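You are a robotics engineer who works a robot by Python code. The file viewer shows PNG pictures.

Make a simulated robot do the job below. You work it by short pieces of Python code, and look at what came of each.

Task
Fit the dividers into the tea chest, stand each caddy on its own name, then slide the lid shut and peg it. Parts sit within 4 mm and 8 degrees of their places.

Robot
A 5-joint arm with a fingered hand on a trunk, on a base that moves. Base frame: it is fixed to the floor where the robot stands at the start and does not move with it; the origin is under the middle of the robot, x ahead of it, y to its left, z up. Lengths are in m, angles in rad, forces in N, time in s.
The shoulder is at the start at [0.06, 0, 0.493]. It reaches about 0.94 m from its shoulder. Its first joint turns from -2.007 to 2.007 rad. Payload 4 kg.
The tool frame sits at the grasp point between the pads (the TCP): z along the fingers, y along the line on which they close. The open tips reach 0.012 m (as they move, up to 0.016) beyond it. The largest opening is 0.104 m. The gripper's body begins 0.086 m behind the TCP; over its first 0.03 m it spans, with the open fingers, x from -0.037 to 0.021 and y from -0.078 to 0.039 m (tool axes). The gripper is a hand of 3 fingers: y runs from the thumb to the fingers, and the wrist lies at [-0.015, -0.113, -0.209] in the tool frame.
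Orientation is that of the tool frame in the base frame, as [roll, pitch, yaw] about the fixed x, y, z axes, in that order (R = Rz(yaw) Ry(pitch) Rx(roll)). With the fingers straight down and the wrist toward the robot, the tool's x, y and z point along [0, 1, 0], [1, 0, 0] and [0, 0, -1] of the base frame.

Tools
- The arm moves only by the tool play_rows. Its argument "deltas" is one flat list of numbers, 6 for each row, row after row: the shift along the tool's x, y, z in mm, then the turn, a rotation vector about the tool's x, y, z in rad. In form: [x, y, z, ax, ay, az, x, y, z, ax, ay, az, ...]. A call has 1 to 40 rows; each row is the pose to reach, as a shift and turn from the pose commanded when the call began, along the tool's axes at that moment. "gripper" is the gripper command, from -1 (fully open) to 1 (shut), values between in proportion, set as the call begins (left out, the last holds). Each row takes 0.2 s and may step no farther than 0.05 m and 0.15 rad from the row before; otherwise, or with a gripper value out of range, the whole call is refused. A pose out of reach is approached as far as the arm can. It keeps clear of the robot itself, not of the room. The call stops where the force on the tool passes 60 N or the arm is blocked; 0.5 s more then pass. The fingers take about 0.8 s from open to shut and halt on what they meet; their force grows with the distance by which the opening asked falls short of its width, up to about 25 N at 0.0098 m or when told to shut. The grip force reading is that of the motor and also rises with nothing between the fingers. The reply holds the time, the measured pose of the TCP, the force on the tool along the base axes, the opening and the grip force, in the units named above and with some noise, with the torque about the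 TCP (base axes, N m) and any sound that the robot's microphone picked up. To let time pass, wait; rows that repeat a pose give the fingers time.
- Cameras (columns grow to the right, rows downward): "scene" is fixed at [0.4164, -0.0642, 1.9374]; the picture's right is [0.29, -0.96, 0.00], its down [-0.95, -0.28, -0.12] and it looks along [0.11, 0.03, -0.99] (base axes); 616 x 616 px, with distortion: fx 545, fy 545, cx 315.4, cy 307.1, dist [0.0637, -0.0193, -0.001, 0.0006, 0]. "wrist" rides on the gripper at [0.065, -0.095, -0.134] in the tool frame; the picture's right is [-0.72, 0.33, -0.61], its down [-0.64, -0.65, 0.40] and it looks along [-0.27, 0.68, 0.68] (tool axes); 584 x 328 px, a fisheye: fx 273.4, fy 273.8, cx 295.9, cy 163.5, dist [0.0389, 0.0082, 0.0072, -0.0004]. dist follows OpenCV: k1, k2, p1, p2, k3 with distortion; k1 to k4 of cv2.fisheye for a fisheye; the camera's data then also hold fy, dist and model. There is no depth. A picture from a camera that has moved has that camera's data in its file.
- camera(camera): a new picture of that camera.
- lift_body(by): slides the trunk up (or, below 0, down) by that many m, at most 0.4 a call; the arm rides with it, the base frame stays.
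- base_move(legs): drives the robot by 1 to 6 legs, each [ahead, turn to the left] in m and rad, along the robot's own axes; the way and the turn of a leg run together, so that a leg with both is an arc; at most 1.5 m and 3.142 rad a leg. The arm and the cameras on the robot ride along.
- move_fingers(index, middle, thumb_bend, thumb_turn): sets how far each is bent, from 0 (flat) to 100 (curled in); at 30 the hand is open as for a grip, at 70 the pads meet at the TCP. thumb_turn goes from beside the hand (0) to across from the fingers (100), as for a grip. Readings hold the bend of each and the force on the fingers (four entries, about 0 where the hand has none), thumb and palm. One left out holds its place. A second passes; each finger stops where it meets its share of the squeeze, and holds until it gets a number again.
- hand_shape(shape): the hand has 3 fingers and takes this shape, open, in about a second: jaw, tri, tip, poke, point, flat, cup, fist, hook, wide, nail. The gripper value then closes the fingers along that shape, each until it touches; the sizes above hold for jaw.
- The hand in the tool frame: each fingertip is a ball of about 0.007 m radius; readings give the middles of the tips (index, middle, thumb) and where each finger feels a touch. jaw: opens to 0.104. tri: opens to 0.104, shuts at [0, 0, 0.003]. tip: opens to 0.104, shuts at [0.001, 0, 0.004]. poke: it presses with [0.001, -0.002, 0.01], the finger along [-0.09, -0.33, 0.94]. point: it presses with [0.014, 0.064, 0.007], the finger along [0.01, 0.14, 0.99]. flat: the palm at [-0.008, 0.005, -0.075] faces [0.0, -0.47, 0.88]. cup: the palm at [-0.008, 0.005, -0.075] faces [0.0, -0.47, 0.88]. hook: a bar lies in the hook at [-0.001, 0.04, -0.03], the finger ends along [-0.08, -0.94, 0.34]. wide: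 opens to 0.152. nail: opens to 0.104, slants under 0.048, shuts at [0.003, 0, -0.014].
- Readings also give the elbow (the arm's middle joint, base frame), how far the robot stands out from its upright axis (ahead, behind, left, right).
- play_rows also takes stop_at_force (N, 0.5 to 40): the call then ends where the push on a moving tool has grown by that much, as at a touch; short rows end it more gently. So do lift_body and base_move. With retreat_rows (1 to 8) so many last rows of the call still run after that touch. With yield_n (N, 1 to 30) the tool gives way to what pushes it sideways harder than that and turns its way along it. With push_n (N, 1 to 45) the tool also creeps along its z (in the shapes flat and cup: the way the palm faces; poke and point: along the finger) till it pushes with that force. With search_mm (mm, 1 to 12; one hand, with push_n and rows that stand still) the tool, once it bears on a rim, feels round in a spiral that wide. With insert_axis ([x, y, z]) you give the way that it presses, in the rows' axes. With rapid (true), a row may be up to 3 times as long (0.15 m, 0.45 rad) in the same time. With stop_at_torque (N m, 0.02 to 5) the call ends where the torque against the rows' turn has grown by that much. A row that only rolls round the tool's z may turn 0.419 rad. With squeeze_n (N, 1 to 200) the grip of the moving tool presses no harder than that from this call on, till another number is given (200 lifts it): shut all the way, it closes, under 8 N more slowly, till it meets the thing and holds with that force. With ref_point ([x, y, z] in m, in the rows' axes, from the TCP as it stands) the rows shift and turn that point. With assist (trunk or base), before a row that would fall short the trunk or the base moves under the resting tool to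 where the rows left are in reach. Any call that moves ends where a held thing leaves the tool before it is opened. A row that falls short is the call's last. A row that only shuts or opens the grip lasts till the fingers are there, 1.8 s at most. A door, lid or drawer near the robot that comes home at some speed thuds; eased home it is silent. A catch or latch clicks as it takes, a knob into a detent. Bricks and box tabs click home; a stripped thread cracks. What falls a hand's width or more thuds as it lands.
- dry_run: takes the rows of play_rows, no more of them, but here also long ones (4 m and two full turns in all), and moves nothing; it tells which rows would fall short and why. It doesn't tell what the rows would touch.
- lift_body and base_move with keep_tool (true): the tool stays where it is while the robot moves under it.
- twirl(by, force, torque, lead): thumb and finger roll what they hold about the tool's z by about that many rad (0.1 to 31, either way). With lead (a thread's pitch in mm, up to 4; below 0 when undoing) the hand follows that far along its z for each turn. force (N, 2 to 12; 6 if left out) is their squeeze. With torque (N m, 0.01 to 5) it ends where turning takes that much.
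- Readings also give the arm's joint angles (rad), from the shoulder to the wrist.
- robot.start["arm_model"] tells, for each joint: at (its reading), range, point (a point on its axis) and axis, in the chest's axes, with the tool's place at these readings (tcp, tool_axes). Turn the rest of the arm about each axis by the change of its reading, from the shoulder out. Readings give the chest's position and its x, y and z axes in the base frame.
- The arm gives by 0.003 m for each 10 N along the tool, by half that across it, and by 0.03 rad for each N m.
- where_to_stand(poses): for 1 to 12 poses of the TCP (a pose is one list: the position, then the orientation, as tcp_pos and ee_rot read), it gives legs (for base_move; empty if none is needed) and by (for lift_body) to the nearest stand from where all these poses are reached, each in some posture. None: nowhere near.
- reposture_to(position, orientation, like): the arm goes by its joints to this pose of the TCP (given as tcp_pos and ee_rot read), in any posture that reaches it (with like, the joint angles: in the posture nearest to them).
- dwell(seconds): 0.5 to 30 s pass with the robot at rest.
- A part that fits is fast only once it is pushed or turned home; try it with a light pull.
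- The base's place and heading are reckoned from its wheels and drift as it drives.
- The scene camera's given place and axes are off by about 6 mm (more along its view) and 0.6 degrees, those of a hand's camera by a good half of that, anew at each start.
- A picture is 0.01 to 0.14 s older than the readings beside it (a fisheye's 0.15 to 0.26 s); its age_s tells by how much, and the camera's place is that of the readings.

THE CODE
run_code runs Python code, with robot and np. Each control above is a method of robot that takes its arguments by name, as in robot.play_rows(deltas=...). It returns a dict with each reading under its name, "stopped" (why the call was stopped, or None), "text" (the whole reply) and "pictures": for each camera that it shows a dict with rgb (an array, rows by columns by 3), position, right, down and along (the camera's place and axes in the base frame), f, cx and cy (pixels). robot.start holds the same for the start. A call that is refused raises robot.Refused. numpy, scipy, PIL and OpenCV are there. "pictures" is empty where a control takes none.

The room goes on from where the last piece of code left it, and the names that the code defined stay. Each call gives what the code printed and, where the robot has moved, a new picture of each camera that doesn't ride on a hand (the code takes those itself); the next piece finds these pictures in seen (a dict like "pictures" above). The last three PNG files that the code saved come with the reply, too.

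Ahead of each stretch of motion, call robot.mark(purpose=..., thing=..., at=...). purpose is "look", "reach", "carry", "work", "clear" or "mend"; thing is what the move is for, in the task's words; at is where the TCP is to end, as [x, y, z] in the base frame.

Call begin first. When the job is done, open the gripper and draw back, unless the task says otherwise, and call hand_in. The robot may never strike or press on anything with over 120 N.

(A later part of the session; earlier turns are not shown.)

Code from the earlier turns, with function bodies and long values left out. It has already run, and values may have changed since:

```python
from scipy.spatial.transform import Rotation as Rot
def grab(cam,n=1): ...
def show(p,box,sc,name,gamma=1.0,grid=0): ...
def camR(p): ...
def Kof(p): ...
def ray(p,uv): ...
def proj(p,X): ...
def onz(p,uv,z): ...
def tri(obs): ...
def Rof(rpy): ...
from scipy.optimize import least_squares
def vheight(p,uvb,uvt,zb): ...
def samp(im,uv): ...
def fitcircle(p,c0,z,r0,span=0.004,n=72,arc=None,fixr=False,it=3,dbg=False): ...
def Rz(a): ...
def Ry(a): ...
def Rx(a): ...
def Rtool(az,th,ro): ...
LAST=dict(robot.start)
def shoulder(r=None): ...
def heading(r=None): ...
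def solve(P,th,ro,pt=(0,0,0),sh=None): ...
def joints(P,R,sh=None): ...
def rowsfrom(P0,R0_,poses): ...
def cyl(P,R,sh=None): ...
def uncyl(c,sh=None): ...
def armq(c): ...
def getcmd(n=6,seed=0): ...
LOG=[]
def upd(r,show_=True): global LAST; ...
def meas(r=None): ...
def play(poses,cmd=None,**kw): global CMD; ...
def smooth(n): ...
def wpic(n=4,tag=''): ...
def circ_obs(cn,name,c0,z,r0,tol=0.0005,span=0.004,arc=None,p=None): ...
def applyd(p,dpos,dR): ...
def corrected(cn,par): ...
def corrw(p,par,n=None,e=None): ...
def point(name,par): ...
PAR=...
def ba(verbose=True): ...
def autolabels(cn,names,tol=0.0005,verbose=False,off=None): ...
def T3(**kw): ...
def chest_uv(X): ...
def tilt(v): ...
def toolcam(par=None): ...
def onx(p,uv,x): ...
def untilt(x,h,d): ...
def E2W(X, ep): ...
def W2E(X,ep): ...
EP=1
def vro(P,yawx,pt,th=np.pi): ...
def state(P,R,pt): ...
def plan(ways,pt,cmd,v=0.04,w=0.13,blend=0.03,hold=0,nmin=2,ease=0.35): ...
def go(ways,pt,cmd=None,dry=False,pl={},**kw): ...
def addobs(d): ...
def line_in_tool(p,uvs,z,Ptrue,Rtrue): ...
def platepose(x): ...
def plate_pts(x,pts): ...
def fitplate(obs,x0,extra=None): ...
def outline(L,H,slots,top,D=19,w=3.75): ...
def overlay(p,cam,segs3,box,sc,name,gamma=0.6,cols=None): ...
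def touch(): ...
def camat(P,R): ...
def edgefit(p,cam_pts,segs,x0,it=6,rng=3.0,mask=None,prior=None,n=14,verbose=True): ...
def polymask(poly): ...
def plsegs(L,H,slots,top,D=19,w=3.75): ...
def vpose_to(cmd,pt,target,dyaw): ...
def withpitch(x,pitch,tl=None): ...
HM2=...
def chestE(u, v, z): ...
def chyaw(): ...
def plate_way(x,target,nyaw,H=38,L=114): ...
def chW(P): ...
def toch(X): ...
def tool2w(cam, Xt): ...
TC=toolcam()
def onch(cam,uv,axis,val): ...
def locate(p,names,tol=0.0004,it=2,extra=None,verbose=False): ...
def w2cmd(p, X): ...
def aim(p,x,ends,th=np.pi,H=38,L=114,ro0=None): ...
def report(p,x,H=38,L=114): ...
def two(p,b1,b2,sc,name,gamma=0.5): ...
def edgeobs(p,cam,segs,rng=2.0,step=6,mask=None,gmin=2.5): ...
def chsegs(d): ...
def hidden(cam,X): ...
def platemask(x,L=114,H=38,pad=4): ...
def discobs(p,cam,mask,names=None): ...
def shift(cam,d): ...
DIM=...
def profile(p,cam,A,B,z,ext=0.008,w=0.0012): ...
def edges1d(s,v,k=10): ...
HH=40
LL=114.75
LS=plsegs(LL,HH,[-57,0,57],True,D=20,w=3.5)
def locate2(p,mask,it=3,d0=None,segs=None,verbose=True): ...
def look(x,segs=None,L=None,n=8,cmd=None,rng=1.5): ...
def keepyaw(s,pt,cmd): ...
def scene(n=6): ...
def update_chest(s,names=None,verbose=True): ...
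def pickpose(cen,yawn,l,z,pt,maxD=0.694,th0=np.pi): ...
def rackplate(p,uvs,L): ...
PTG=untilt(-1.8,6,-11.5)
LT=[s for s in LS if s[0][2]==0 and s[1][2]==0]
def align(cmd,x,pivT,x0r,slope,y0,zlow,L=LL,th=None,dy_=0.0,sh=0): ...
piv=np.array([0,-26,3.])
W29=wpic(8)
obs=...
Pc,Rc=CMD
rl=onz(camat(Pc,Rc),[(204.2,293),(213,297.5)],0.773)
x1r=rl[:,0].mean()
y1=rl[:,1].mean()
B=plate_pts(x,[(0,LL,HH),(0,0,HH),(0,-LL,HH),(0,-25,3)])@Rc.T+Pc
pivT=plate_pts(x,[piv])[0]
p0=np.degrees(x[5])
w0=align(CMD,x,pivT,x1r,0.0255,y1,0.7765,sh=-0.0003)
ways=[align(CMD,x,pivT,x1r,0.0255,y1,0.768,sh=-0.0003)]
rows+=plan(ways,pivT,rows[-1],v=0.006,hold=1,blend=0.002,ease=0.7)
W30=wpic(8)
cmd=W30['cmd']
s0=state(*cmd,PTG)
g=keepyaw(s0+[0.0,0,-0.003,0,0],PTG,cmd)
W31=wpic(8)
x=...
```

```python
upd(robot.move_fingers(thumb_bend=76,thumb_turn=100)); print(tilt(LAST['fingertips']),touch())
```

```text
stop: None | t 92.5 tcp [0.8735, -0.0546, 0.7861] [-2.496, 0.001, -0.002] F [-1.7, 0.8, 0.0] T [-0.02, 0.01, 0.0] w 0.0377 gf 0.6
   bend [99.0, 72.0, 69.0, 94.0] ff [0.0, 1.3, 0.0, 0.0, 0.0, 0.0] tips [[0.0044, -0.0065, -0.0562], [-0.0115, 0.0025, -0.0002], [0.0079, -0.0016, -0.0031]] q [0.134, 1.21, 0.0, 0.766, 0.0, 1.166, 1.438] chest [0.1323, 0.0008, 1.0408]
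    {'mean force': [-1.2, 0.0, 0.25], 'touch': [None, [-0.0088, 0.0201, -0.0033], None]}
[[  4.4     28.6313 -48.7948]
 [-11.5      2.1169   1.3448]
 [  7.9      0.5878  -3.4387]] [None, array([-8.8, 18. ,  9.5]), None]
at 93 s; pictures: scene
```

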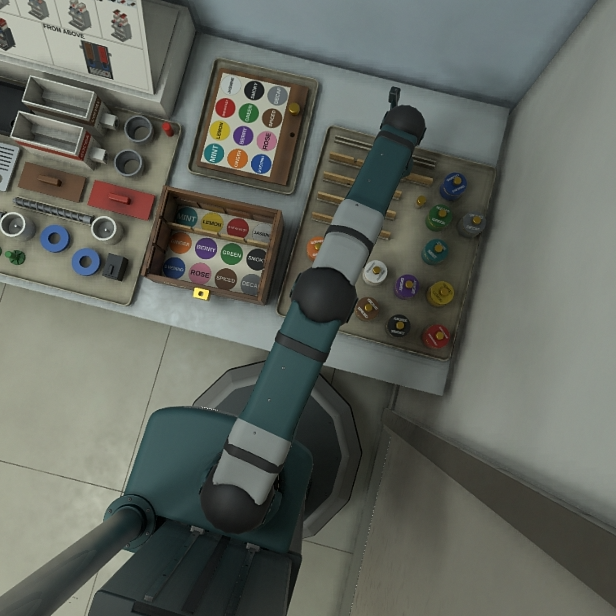

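```python
W32=wpic(8); show(W32,(130,20,460,328),3.6,'a.png',0.6,10)
S7=scene(); show(S7,(305,115,450,245),6,'b.png',0.6,10); print(LAST['text'])
```

```text
clock: 92.5
tcp_pos: [0.8735, -0.0546, 0.7861]
ee_rot: [-2.496, 0.001, -0.002]
wrist_force: [-1.7, 0.8, 0.0]
mean force: [-1.2, 0.0, 0.25]
torque: [-0.02, 0.01, 0.0]
grip_width: 0.0377
finger_force: 0.6
shape: fingers
bend: [99.0, 72.0, 69.0, 94.0]
finger forces: [0.0, 1.3, 0.0, 0.0, 0.0, 0.0]
fingertips: [[0.0044, -0.0065, -0.0562], [-0.0115, 0.0025, -0.0002], [0.0079, -0.0016, -0.0031]]
touch: [-, [-0.0088, 0.0201, -0.0033], -]
joint angles: [0.134, 1.21, 0.0, 0.766, 0.0, 1.166, 1.438]
elbow: [0.5182, -0.0455, 1.1252]
trunk travel left (down, up): [-0.555, 0.435]
robot x, y, heading: [0.1301, 0.0016, 0.001]
stands out: [0.823, 0.286, 0.326, 0.326]
chest position: [0.1323, 0.0008, 1.0408]
chest axes: [[1.0, 0.0003, -0.0001], [-0.0003, 1.0, 0.0], [0.0001, 0.0, 1.0]]
at 93 s; pictures: a.png, b.png
```

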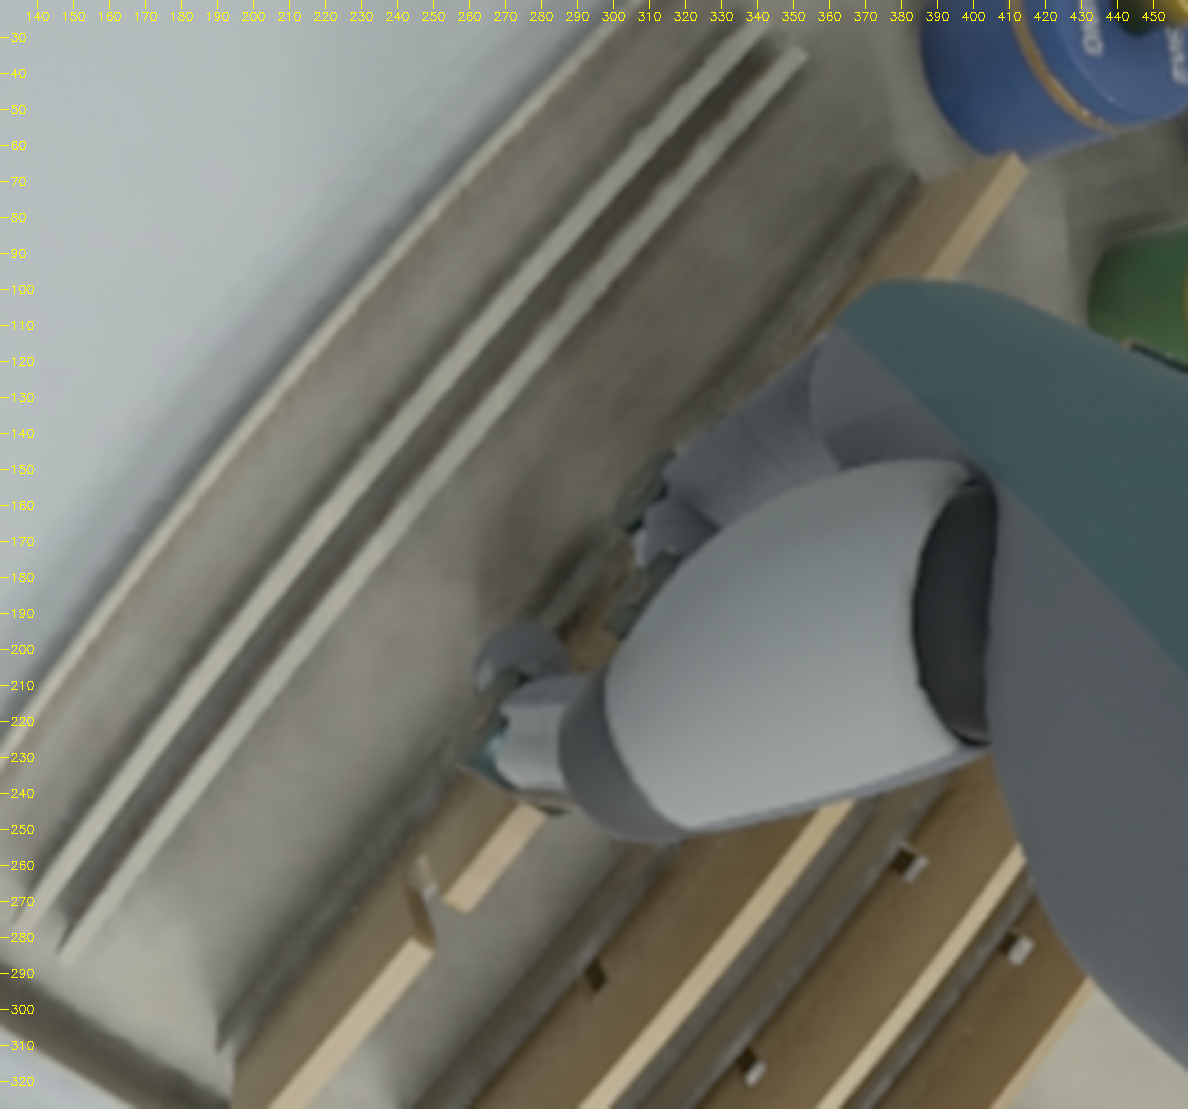

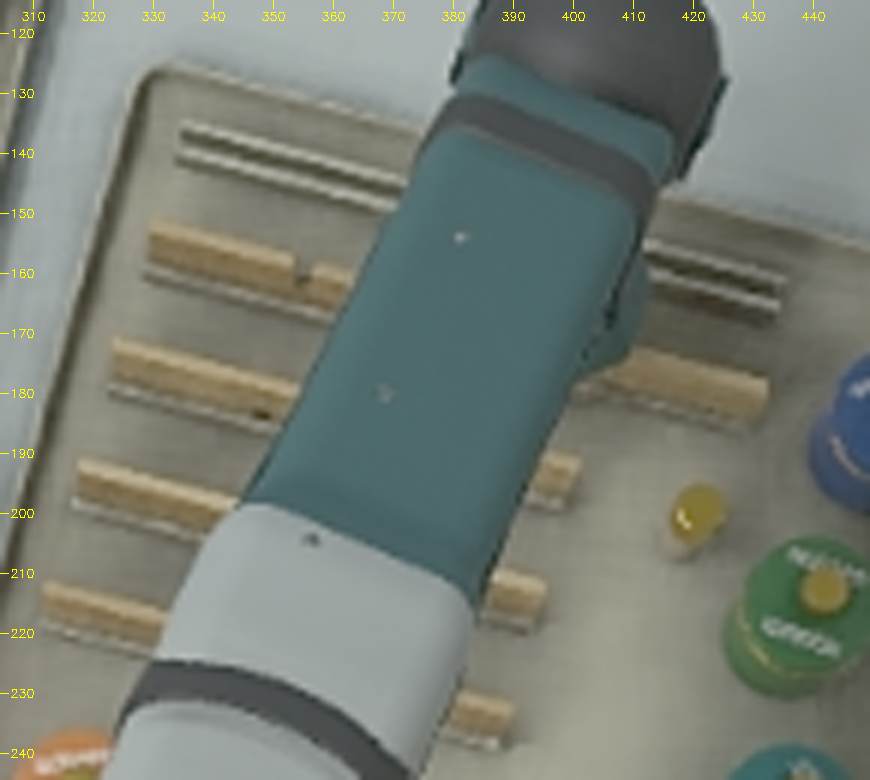

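```python
upd(robot.move_fingers(middle=75)); print(tilt(LAST['fingertips']),touch())
```

```text
stop: None | t 93.8 tcp [0.8711, -0.0548, 0.7859] [-2.495, 0.004, -0.007] F [-3.3, -0.6, 1.3] T [-0.03, 0.08, -0.09] w 0.0398 gf 6.6
   bend [100.0, 74.0, 75.0, 92.0] ff [5.5, 8.1, 0.1, 0.1, 0.0, 0.1] tips [[0.0059, -0.0083, -0.0574], [-0.0103, -0.0023, -0.0023], [0.0106, 0.001, -0.0041]] q [0.136, 1.208, 0.0, 0.768, 0.0, 1.168, 1.443] chest [0.1321, 0.0007, 1.0408]
    {'mean force': [-1.56, -0.09, 0.44], 'touch': [[0.0014, 0.0209, -0.038], [-0.002, 0.0332, -0.0379], None]}
[[  5.9     27.916  -50.8365]
 [-10.3     -0.4527  -3.221 ]
 [ 10.6      3.2661  -2.6726]] [array([  1.4,  39.6, -17.8]), array([ -2. ,  49.3, -10.3]), None]
at 94 s; pictures: scene
```

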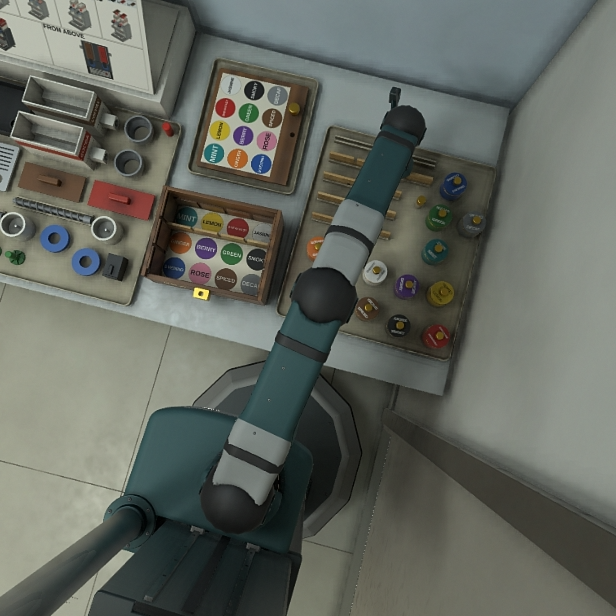

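```python
upd(robot.move_fingers(thumb_bend=72,thumb_turn=100)); print(tilt(LAST['fingertips']),touch())
cmd=getcmd()[:2]; s0=state(*cmd,PTG)
a=keepyaw(s0+[0.0,0,0.014,0,0],PTG,cmd); b=keepyaw(s0+[0.0,0,0.03,0,0],PTG,cmd)
robot.mark(purpose='carry',thing='second long divider',at=list(solve(b[:3],b[3],b[4],PTG)[0]))
go([a,b],PTG,cmd=cmd,pl=dict(v=0.01,blend=0.004,hold=2,ease=0.15)); print(tilt(LAST['fingertips']),touch())
W33=wpic(8); W33['cmd']=CMD
x=edgefit(W33,lambda y,P:proj(TC,plate_pts(y,P)),LS,[-2.2,23.6,-16.5,np.radians(-2.8),np.radians(4.5),np.radians(0)],mask=HM2,rng=2.5,it=8,n=25); print(x[:3],np.degrees(x[3:]))
overlay(W33,TC,[plate_pts(x,s) for s in LS],(170,40,430,328),3.2,'a.png')
```

```text
stop: None | t 95.0 tcp [0.872, -0.0538, 0.7863] [-2.495, 0.001, -0.008] F [-0.3, 0.2, -0.7] T [0.02, 0.0, -0.06] w 0.0384 gf 2.9
   bend [100.0, 74.0, 68.0, 94.0] ff [0.5, 3.4, 0.0, 0.0, 2.4, 0.0] tips [[0.0049, -0.0057, -0.0577], [-0.0106, -0.0043, -0.0033], [0.0073, -0.003, -0.0048]] q [0.134, 1.21, 0.0, 0.768, 0.0, 1.166, 1.442] chest [0.1323, 0.0008, 1.0408]
    {'mean force': [-1.05, -0.07, 0.05], 'touch': [[0.0014, 0.0211, -0.0371], [-0.0043, 0.0317, -0.0458], [-0.0007, -0.0093, -0.0099]]}
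[[  4.9     30.173  -49.5113]
 [-10.6     -1.4481  -5.2233]
 [  7.3      0.4929  -5.6389]] [array([  1.4,  39.2, -16.9]), array([ -4.3,  52.9, -17.5]), array([ -0.7,  -1.5, -13.5])]
stop: None | t 96.5 tcp [0.873, -0.0535, 0.815] [-2.495, 0.001, -0.004] F [0.4, -0.1, 0.6] T [0.02, -0.04, 0.02] w 0.0383 gf 2.5
   bend [100.0, 74.0, 67.0, 95.0] ff [0.6, 2.3, 0.0, 0.0, 1.7, 0.0] tips [[0.0056, -0.0059, -0.0576], [-0.0104, -0.0039, -0.0036], [0.0062, -0.0032, -0.0051]] q [0.133, 1.164, 0.0, 0.771, 0.0, 1.208, 1.442] chest [0.1323, 0.0008, 1.0408]
    {'mean force': [-0.29, -0.07, -0.19], 'touch': [[0.0006, 0.0224, -0.0352], [-0.0053, -0.0033, -0.0038], [0.0006, -0.0039, -0.0058]], "joints allow a turn about the tool's z of": [0.175, 0.0]}
[[  5.6     29.9531 -49.5518]
 [-10.4     -0.9481  -5.2222]
 [  6.2      0.5137  -5.9988]] [array([  0.6,  39.1, -14.6]), array([-5.3, -0.3, -5. ]), array([ 0.6,  0.4, -7. ])]
edgefit n 157 / 349 med 0.17
[ -2.5917  22.8485 -18.0977] [-2.5099  6.8463  1.9151]
at 97 s; pictures: scene, a.png
```

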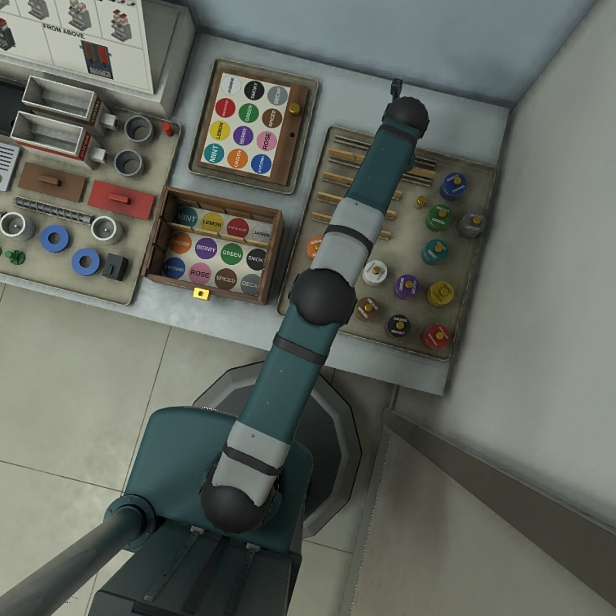

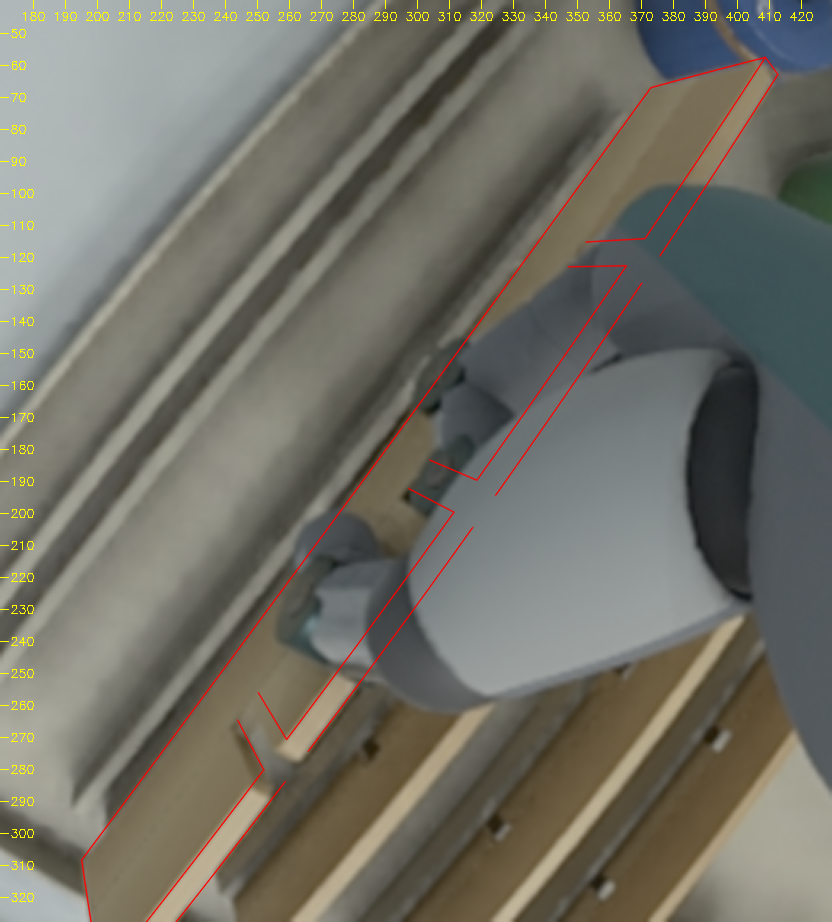

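```python
obs=[((2.5,LL,0),(407.5,57.5)),((-2.5,LL,0),(412,63)),((2.5,LL,HH),(372.5,66.5)),((2.5,-60.5,20),(242.5,267)),((2.5,-60.5,0),(248.5,285.5)),((-2.5,-60.5,0),(255,289)),((-2.5,-53.5,0),(263.5,277.5)),((2.5,-LL,HH),(195,308.5))]
x=fitplate(obs,x)
x=edgefit(W33,lambda y,P:proj(TC,plate_pts(y,P)),LS,x,mask=HM2,rng=1.5,it=6,n=25); print(x[:3],np.degrees(x[3:]))
overlay(W33,TC,[plate_pts(x,s) for s in LS],(170,40,430,328),3.2,'a.png')
```

```text
pos [ -2.8105  19.1019 -18.0186] deg [-3.6092  6.7502  0.0423] sd [0.2733 0.4441 0.4091] [0.2164 0.5837 0.3542] res [ 0.5  0.1  0.   0.  -0.3 -0.1 -0.9  0.6  0.3 -1.5  0.6 -1.6 -1.1  0.8  0.4  0.4]
edgefit n 161 / 349 med 0.09
[ -2.8479  19.3608 -18.0238] [-3.391   6.9923  0.2411]
at 97 s; pictures: a.png
```

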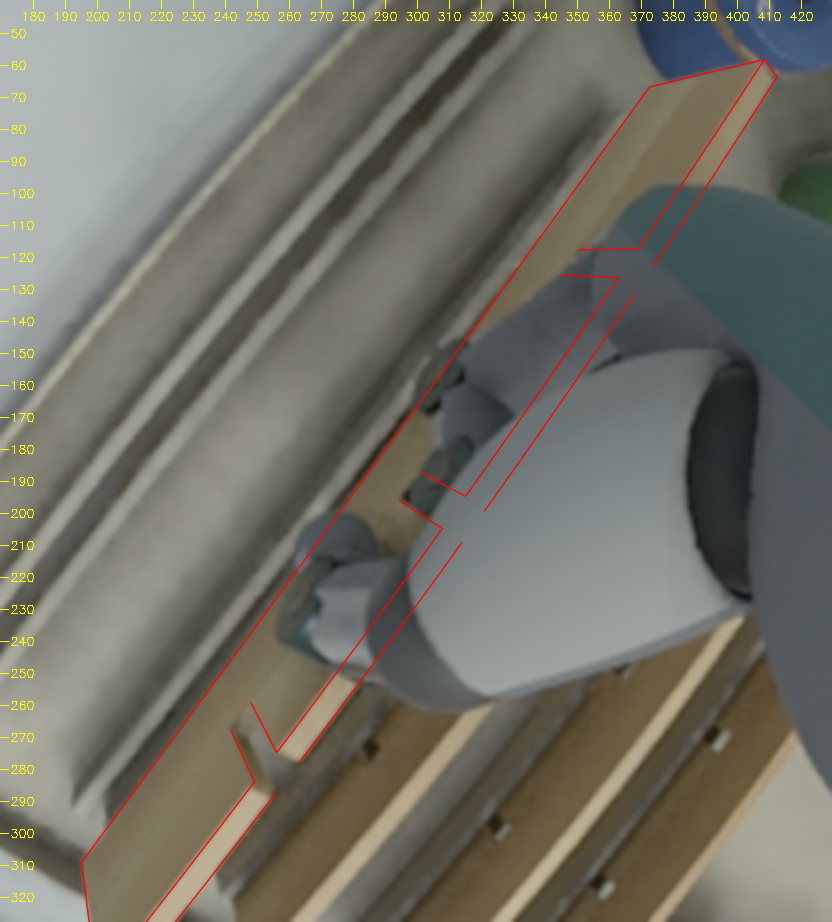

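```python
INCH=[((28.5,-111,40),(28.5,111,40))]   # top edges of fitted dividers
_hidden0=hidden
def hidden(cam,X):
    h=_hidden0(cam,X); o=toch(cam['position'])[0]; q=toch(X); d=o-q
    for a,b in INCH:
        ax=0 if a[0]==b[0] else 1
        for off in(-3.5,3.5):
            t=(a[ax]+off-q[:,ax])/d[:,ax]; r=q+d*t[:,None]; h|=(t>0)&(t<1)&(r[:,2]<42)
    return h
def locate2(p,mask,it=3,verbose=True,free=0.001):
    Pc,Rc=p['cmd']; e=PAR['E%d'%EP]; Pw=E2W(Pc,EP); Rw=Rz(e[2])@Rc
    pose=lambda d:(Pw+d[:3],Rot.from_rotvec(d[3:6]).as_matrix()@Rw)
    d=np.array([.0007,-.0005,0,0,0,0,0,0,0.]); G=PAR['CH'].copy()
    def setch(d): g=G.copy(); g[[0,1,3]]+=d[6:]; PAR['CH']=g
    for k in range(it):
        setch(d); A=np.array(chsegs(DIM)); cm=camat(*pose(d)); N,U=discobs(p,cm,mask)
        e=edgeobs(p,cm,A,mask=mask,rng=3.0 if k==0 else 1.5); kk=e[:,0].astype(int); Xe=A[kk,0]+(A[kk,1]-A[kk,0])*e[:,1:2]; ok=~hidden(cm,Xe); e=e[ok]; Q=toch(Xe[ok])
        def f(d):
            setch(d); cm=camat(*pose(d)); X=np.array([point(n,PAR) for n in N]).reshape(-1,3)
            return np.r_[((proj(cm,chW(Q))-e[:,2:4])*e[:,4:6]).sum(1)/0.4,((proj(cm,X)-U.reshape(-1,2))/0.1).ravel(),d/np.array([.0015]*3+[.003]*3+[free,free,free*4])]
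        s=least_squares(f,d,loss='cauchy' if k else 'soft_l1',f_scale=1.5,x_scale='jac'); d=s.x
    setch(d); p['d']=d; p['true']=pose(d); cam=dict(camat(*pose(d))); cam['rgb']=p['rgb']; p['cam']=cam
    if verbose: print('locate discs',len(N),'edges',len(e),'med',round(float(np.median(abs(s.fun[:len(e)]))*0.4),2),'d mm',np.round(d[:3]*1000,1),'deg',np.round(np.degrees(d[3:6]),2),'chest',np.round(d[6:8]*1000,1),round(np.degrees(d[8]),2))
    return cam
def nominal(cmd,d=(.0007,-.0006,0)):
    e=PAR['E%d'%EP]; return dict(cmd=cmd,true=(E2W(cmd[0],EP)+np.array(d),Rz(e[2])@cmd[1]))
update_chest(scene())
TH=np.pi+np.radians(1.5)
w,pt=aim(nominal(CMD),x,[(-28.5,-LL,88),(-28.5,LL,88)],TH,HH,LL,ro0=2.0)
cmd=CMD; s0=state(*cmd,pt); a=s0.copy(); a[2]=0.88; b=w.copy(); b[2]=0.88
robot.mark(purpose='carry',thing='second long divider',at=list(solve(w[:3],w[3],w[4],pt)[0]))
go([a,b,w],pt,cmd=cmd,pl=dict(v=0.032,blend=[0.035,0.022],hold=3)); print(touch())
p,x=look(x); overlay(p,TC,[plate_pts(x,s) for s in LS],(160,30,440,328),3,'a.png')
```

```text
chest 5 moved mm [2.2 2.8] deg 1.02 res 0.19
stop: None | t 101.8 tcp [0.5687, 0.2278, 0.8795] [-2.509, 0.024, 0.02] F [-0.1, 0.4, -0.2] T [0.04, -0.01, -0.01] w 0.0383 gf 1.8
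   bend [100.0, 74.0, 67.0, 95.0] ff [0.5, 1.9, 0.0, 0.0, 1.4, 0.0] tips [[0.0056, -0.0059, -0.0576], [-0.0104, -0.0039, -0.0036], [0.0062, -0.0032, -0.0051]] q [-0.485, 0.335, 0.0, 2.054, 0.0, 0.778, 2.037] chest [0.1322, 0.0009, 1.0408]
    {'mean force': [0.05, 0.14, -0.36], 'touch': [[0.0012, 0.0221, -0.0356], [-0.0042, -0.004, -0.0028], [0.0006, -0.003, -0.0045]], "joints allow a turn about the tool's z of": [0.0, 0.0]}
[array([  1.2,  39.1, -15.1]), array([-4.2, -1.5, -4.6]), array([ 0.6,  0.3, -5.4])]
locate discs 10 edges 160 med 0.16 d mm [ 1.1 -0.9  0.2] deg [-0.04  0.17  0.06] chest [0.4 0.1] -0.08
hand [ -3.   19.  -17.6] [-3.6  7.4  0.2] bottom [[-27.6, -114.7, 88.5], [-29.1, 114.7, 87.0]] top [[-31.7, -114.5, 128.3], [-33.2, 115.0, 126.8]]
at 102 s; pictures: scene, a.png
```

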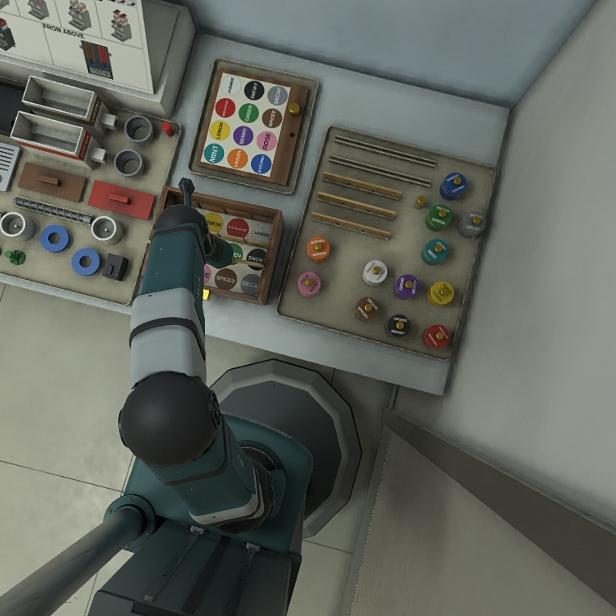

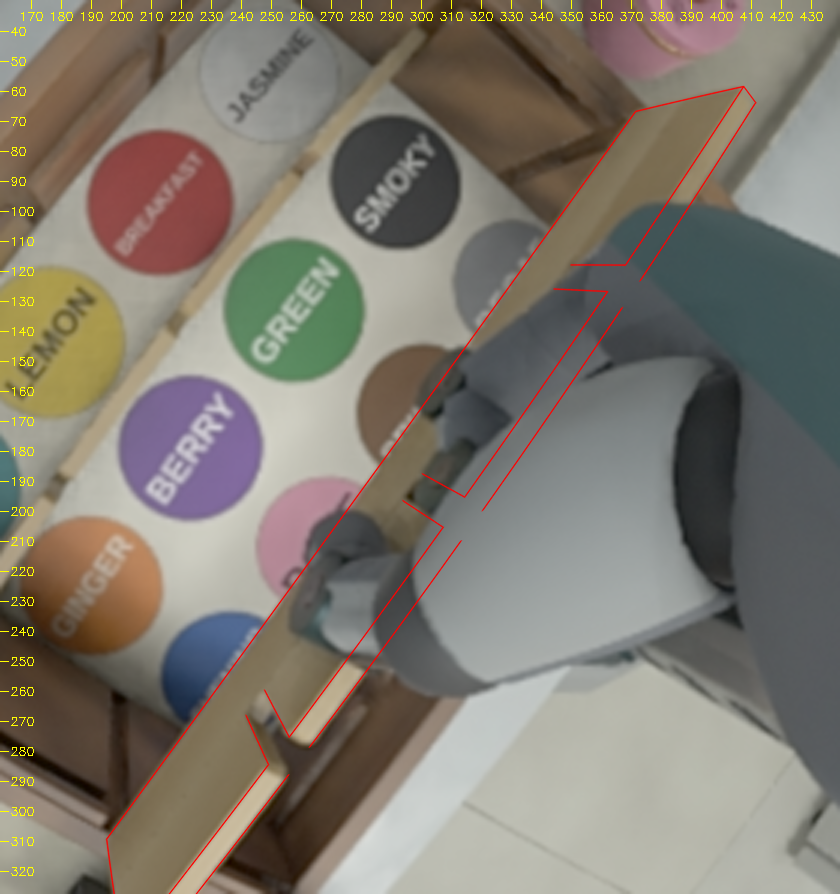

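```python
TH=np.pi+np.radians(2.0)
w,pt=aim(p,x,[(-28.6,-LL,84.8),(-28.6,LL,84.8)],TH,HH,LL)
go([w],pt,cmd=p['cmd'],pl=dict(v=0.004,hold=3))
p,x=look(x); q=p['q']
if abs(q[:2,0]+28.5).max()<0.5 and abs(q[:2,1].mean())<0.45:
    w1,pt=aim(p,x,[(-28.6,-LL,81),(-28.6,LL,81)],TH,HH,LL)
    w2,pt=aim(p,x,[(-28.5,-LL,76),(-28.5,LL,76)],TH,HH,LL)
    w3,pt=aim(p,x,[(-27.2,-LL,56),(-27.2,LL,56)],TH,HH,LL)
    go([w1,w2,w3],pt,cmd=p['cmd'],pl=dict(v=0.005,blend=0.0005,hold=2,ease=0.15),stop_at_force=3.5); print(touch())
    p,x=look(x)
```

```text
stop: None | t 102.9 tcp [0.5708, 0.2284, 0.8765] [-2.51, 0.031, 0.011] F [-0.3, 0.7, -0.6] T [0.0, -0.01, -0.01] w 0.0383 gf 2.4
   bend [100.0, 74.0, 67.0, 95.0] ff [0.5, 2.1, 0.1, 0.0, 1.5, 0.1] tips [[0.0056, -0.0059, -0.0576], [-0.0104, -0.0039, -0.0036], [0.0062, -0.0032, -0.0051]] q [-0.487, 0.347, 0.0, 2.051, 0.0, 0.778, 2.047] chest [0.1322, 0.0009, 1.0408]
    {'mean force': [0.04, 0.0, -0.47], 'touch': [[0.0011, 0.0222, -0.0341], [-0.0051, -0.0029, -0.0028], [-0.0001, -0.0044, -0.0053]], "joints allow a turn about the tool's z of": [0.0, 0.0]}
locate discs 10 edges 157 med 0.14 d mm [ 1.2 -1.  -0.7] deg [-0.    0.14 -0.06] chest [-0.  -0.1] 0.04
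hand [ -3.   19.1 -17.7] [-3.6  7.5  0.3] bottom [[-28.9, -114.8, 84.8], [-28.0, 114.7, 83.0]] top [[-32.7, -114.4, 124.6], [-31.9, 115.1, 122.8]]
stop: None | t 105.6 tcp [0.5698, 0.2288, 0.8493] [-2.511, 0.032, 0.017] F [0.4, -0.7, -0.4] T [0.0, 0.05, 0.04] w 0.0401 gf 4.6
   bend [100.0, 75.0, 73.0, 93.0] ff [4.5, 4.8, 0.0, 0.0, 0.2, 0.0] tips [[0.0064, -0.0056, -0.0588], [-0.0104, -0.0008, -0.0049], [0.0091, 0.0005, -0.0035]] q [-0.487, 0.408, 0.0, 2.058, 0.0, 0.712, 2.04] chest [0.1321, 0.0008, 1.0408]
    {'mean force': [-0.59, -0.56, -0.29], 'touch': [[0.0012, 0.0228, -0.0362], [-0.0022, 0.0345, -0.0432], None], "joints allow a turn about the tool's z of": [0.0, 0.0]}
[array([  1.2,  40. , -15.2]), array([ -2.2,  53.6, -13.7]), None]
locate discs 9 edges 137 med 0.13 d mm [ 0.2 -0.5 -0.3] deg [-0.06  0.26  0.02] chest [-0.   0.2] -0.05
hand [ -1.4  20.  -17.8] [-3.5  5.5  0.5] bottom [[-27.9, -115.3, 57.2], [-28.0, 114.2, 55.9]] top [[-30.3, -115.1, 97.1], [-30.4, 114.4, 95.8]]
at 106 s; pictures: scene
```

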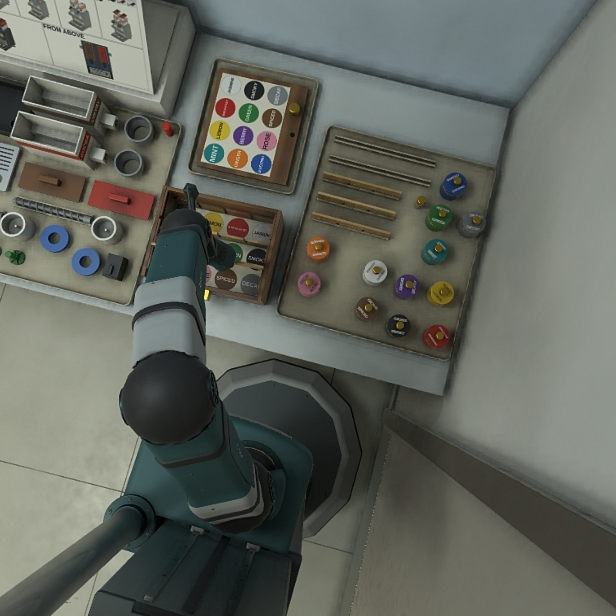

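```python
w1,pt=aim(p,x,[(-27.5,-LL,40),(-27.5,LL,40)],TH,HH,LL)
w2,pt=aim(p,x,[(-27.5,-LL,0.5),(-27.5,LL,0.5)],TH,HH,LL)
robot.mark(purpose='carry',thing='second long divider',at=list(solve(w2[:3],w2[3],w2[4],pt)[0]))
go([w1,w2],pt,cmd=p['cmd'],pl=dict(v=0.006,blend=0.002,hold=1,ease=0.6),stop_at_force=4.5); print(touch())
p,x=look(x)
if p['q'][:2,2].mean()<4:
    robot.mark(purpose='clear',thing='second long divider',at=list(p['cmd'][0]+[0,0,0.03]))
    upd(robot.move_fingers(middle=70,thumb_bend=72,thumb_turn=86)); print(tilt(LAST['fingertips']),touch())
```

```text
stop: stopped in row 8: the force on the tool changed by as much as was asked; the commanded pose now lies on the row's line, as far along as the tool got | t 107.8 tcp [0.5712, 0.2284, 0.8192] [-2.516, 0.035, 0.022] F [1.5, -1.5, -0.8] T [-0.02, 0.05, 0.17] w 0.0382 gf 7.5
   bend [99.0, 76.0, 73.0, 96.0] ff [2.9, 6.6, 0.1, 0.0, 5.4, 0.1] tips [[0.0059, -0.0043, -0.0575], [-0.0095, -0.0075, -0.0063], [0.0068, 0.001, -0.0038]] q [-0.485, 0.475, 0.0, 2.059, 0.0, 0.644, 2.037] chest [0.1326, 0.001, 1.0408]
    {'touch': [[0.0022, 0.0244, -0.0374], [-0.0053, -0.0069, -0.0059], [0.0002, 0.0011, -0.0056]], "joints allow a turn about the tool's z of": [0.0, 0.0], 'stopped in row 8': "the force on the tool changed by as much as was asked; the commanded pose now lies on the row's line, as far along as the tool got"}
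[array([  2.2,  42. , -15.2]), array([-5.3, -2. , -8.9]), array([ 0.2,  4.2, -3.8])]
locate discs 8 edges 102 med 0.19 d mm [ 1.2 -0.8  0.4] deg [-0.07  0.32  0.  ] chest [-0.4  0.3] -0.0
hand [ -2.4  17.5 -15.3] [-5.1  6.1 -2.6] bottom [[-23.9, -114.8, 32.4], [-29.7, 114.2, 18.9]] top [[-26.7, -112.5, 72.3], [-32.5, 116.5, 58.8]]
at 108 s; pictures: scene
```

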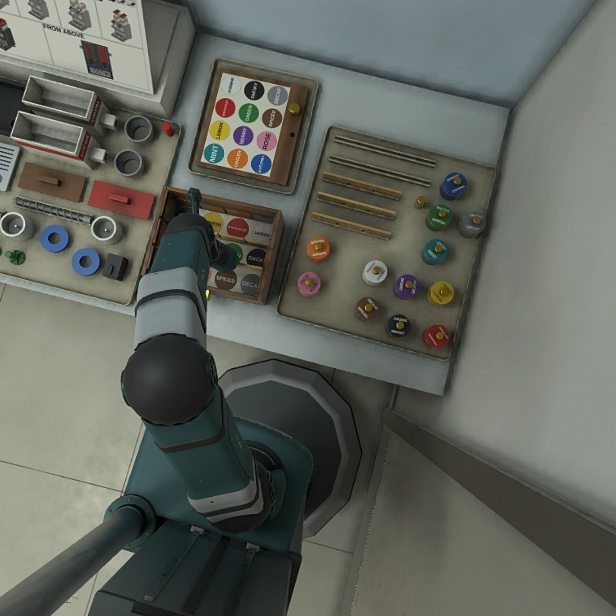

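```python
overlay(p,TC,[plate_pts(x,s) for s in LS],(160,30,460,328),4,'a.png')
print(LOG[-1]['text'] if False else '')
```

```text
at 108 s; pictures: a.png
```

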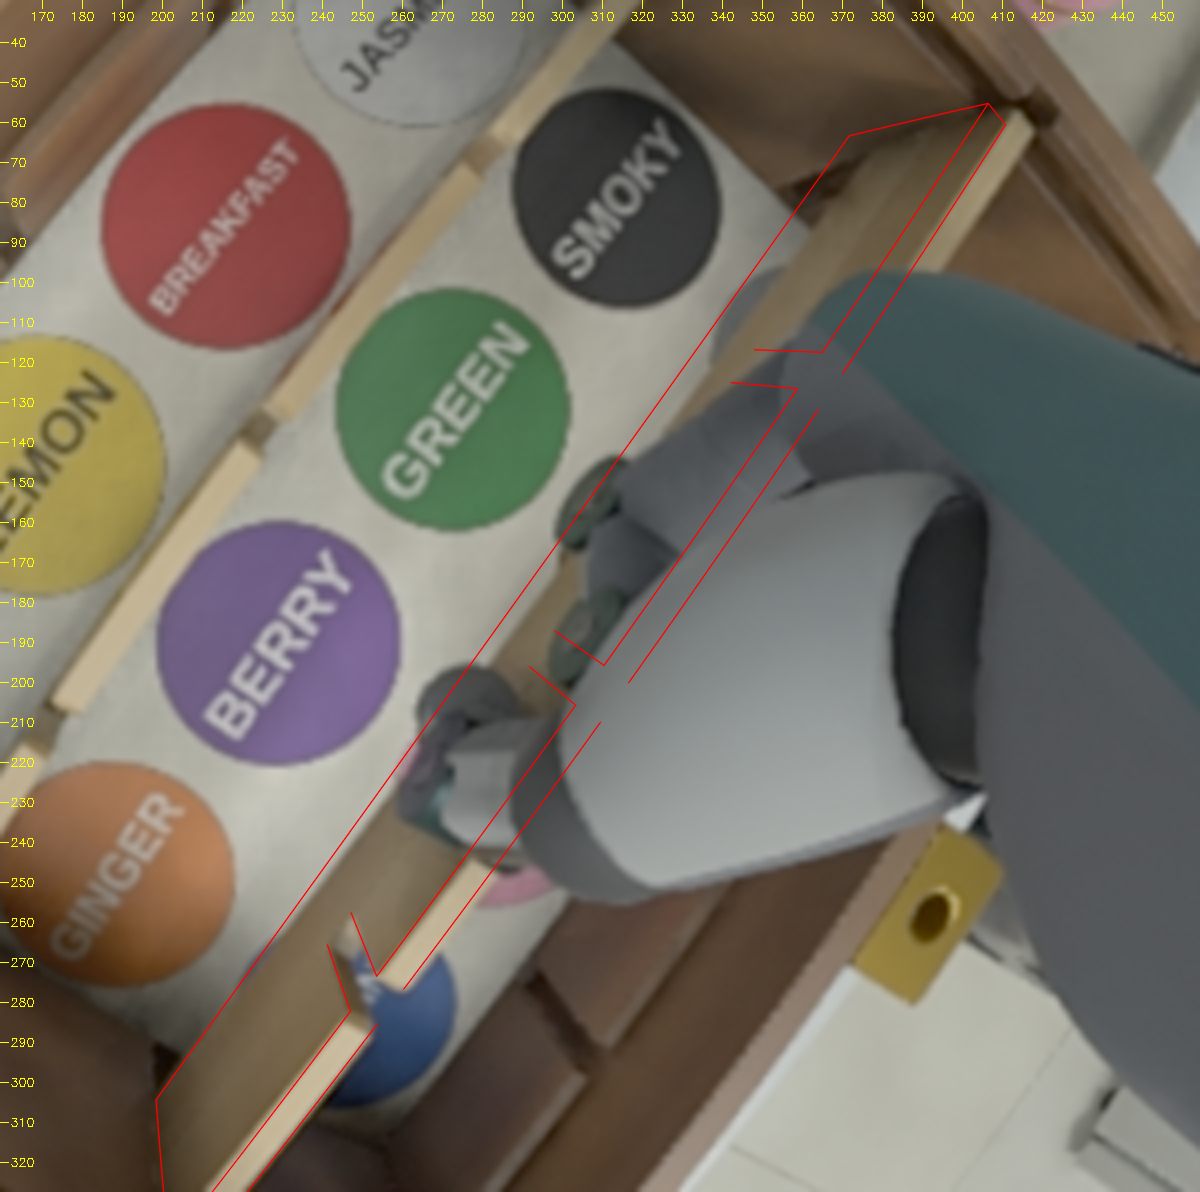

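```python
obs=[((2.5,LL,0),(413.5,56.5)),((-2.5,LL,0),(418.5,62.3)),((2.5,LL,HH),(377,67.5)),((2.5,-60.5,20),(242,266)),((2.5,-60.5,0),(247,282.5)),((-2.5,-60.5,0),(253.5,286.5)),((-2.5,-53.5,0),(261,277)),((2.5,-LL,HH),(198.5,304))]
x=fitplate(obs,x)
x=edgefit(p,lambda y,P:proj(TC,plate_pts(y,P)),LS,x,mask=HM2,rng=1.2,it=6,n=25); p['q']=report(p,x,HH,LL)
overlay(p,TC,[plate_pts(x,s) for s in LS],(330,35,440,125),6,'a.png')
```

```text
pos [ -2.8959  18.1887 -18.205 ] deg [-3.5971  3.845  -2.9122] sd [0.2469 0.3557 0.4177] [0.2444 0.7714 0.3541] res [-0.1  0.4 -0.7  0.1  2.  -1.6  0.2 -0.1 -0.1 -0.   0.3 -0.5 -0.4  0.4 -0.2  0.4]
edgefit n 155 / 349 med 0.16
hand [ -2.6  18.2 -19.3] [-3.4  4.3 -2.5] bottom [[-28.5, -115.6, 36.3], [-28.0, 113.5, 22.9]] top [[-30.0, -113.3, 76.2], [-29.4, 115.8, 62.8]]
at 108 s; pictures: a.png
```

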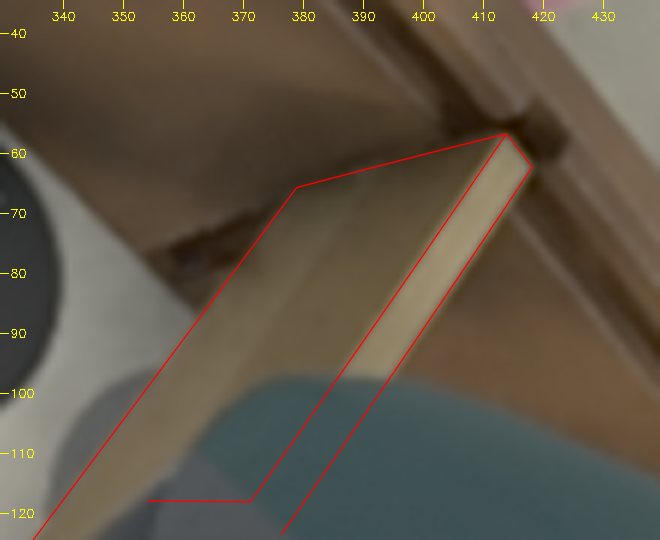

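```python
import inspect
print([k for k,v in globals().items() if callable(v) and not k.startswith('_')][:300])
print(LAST.get('text') if isinstance(LAST,dict) else LAST)
w=wpic('w1'); s=scene('s1')
```

```text
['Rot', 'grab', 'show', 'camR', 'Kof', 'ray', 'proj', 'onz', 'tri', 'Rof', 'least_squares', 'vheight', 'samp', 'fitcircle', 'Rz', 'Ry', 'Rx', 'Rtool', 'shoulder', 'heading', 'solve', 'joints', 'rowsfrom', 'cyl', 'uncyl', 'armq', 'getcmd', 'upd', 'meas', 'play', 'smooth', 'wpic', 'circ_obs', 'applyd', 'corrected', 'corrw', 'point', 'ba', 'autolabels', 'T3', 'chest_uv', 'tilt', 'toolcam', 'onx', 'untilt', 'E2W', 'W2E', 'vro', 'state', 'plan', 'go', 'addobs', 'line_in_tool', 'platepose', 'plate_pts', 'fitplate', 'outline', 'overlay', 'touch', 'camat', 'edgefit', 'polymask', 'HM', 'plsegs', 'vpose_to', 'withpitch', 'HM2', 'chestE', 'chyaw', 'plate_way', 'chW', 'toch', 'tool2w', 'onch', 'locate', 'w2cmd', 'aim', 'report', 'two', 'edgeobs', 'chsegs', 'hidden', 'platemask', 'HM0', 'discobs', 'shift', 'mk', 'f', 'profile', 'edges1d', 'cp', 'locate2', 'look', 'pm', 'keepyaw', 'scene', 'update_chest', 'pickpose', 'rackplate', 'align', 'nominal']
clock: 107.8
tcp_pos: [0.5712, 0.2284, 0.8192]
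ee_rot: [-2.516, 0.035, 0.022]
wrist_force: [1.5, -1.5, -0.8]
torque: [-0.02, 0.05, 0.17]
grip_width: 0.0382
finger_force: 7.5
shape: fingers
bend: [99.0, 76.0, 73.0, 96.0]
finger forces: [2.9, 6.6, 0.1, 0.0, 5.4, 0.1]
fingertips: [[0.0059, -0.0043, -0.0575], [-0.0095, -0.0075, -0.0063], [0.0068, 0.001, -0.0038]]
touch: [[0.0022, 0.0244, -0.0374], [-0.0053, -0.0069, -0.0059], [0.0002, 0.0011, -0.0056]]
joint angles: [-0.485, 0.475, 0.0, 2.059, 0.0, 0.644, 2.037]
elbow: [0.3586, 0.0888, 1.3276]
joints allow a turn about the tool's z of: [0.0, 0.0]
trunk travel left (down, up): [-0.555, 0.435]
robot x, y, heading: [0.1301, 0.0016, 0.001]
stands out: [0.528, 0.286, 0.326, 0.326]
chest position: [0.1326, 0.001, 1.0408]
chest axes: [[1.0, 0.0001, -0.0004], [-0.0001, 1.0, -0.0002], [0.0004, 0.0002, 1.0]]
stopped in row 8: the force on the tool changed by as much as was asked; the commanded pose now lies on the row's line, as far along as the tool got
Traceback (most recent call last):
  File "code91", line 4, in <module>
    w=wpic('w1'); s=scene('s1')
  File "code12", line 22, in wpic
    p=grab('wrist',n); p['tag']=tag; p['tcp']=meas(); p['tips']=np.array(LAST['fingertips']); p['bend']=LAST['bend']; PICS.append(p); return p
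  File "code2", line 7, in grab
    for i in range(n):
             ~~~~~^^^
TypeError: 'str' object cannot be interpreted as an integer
at 108 s; pictures: none, as the robot has not moved
```

```python
p,x=look(x)
show(p,(0,0,584,328),2.4,'w1.png',0.6,20)
s=scene(6); show(s,(200,170,480,380),5,'s1.png',0.8,20)
print(touch(), tilt(LAST['fingertips']))
```

```text
locate discs 8 edges 105 med 0.18 d mm [ 0.8 -0.6  0.4] deg [-0.07  0.32 -0.  ] chest [-0.3  0.2] 0.0
hand [ -2.7  18.1 -19.1] [-3.5  4.3 -2.7] bottom [[-28.4, -115.5, 36.5], [-28.2, 113.5, 22.2]] top [[-29.9, -113.0, 76.4], [-29.7, 116.0, 62.1]]
[array([  2.2,  42. , -15.2]), array([-5.3, -2. , -8.9]), array([ 0.2,  4.2, -3.8])] [[  5.9     31.1707 -48.5091]
 [ -9.5     -2.1982  -9.545 ]
 [  6.8      3.0856  -2.433 ]]
at 108 s; pictures: scene, w1.png, s1.png
```

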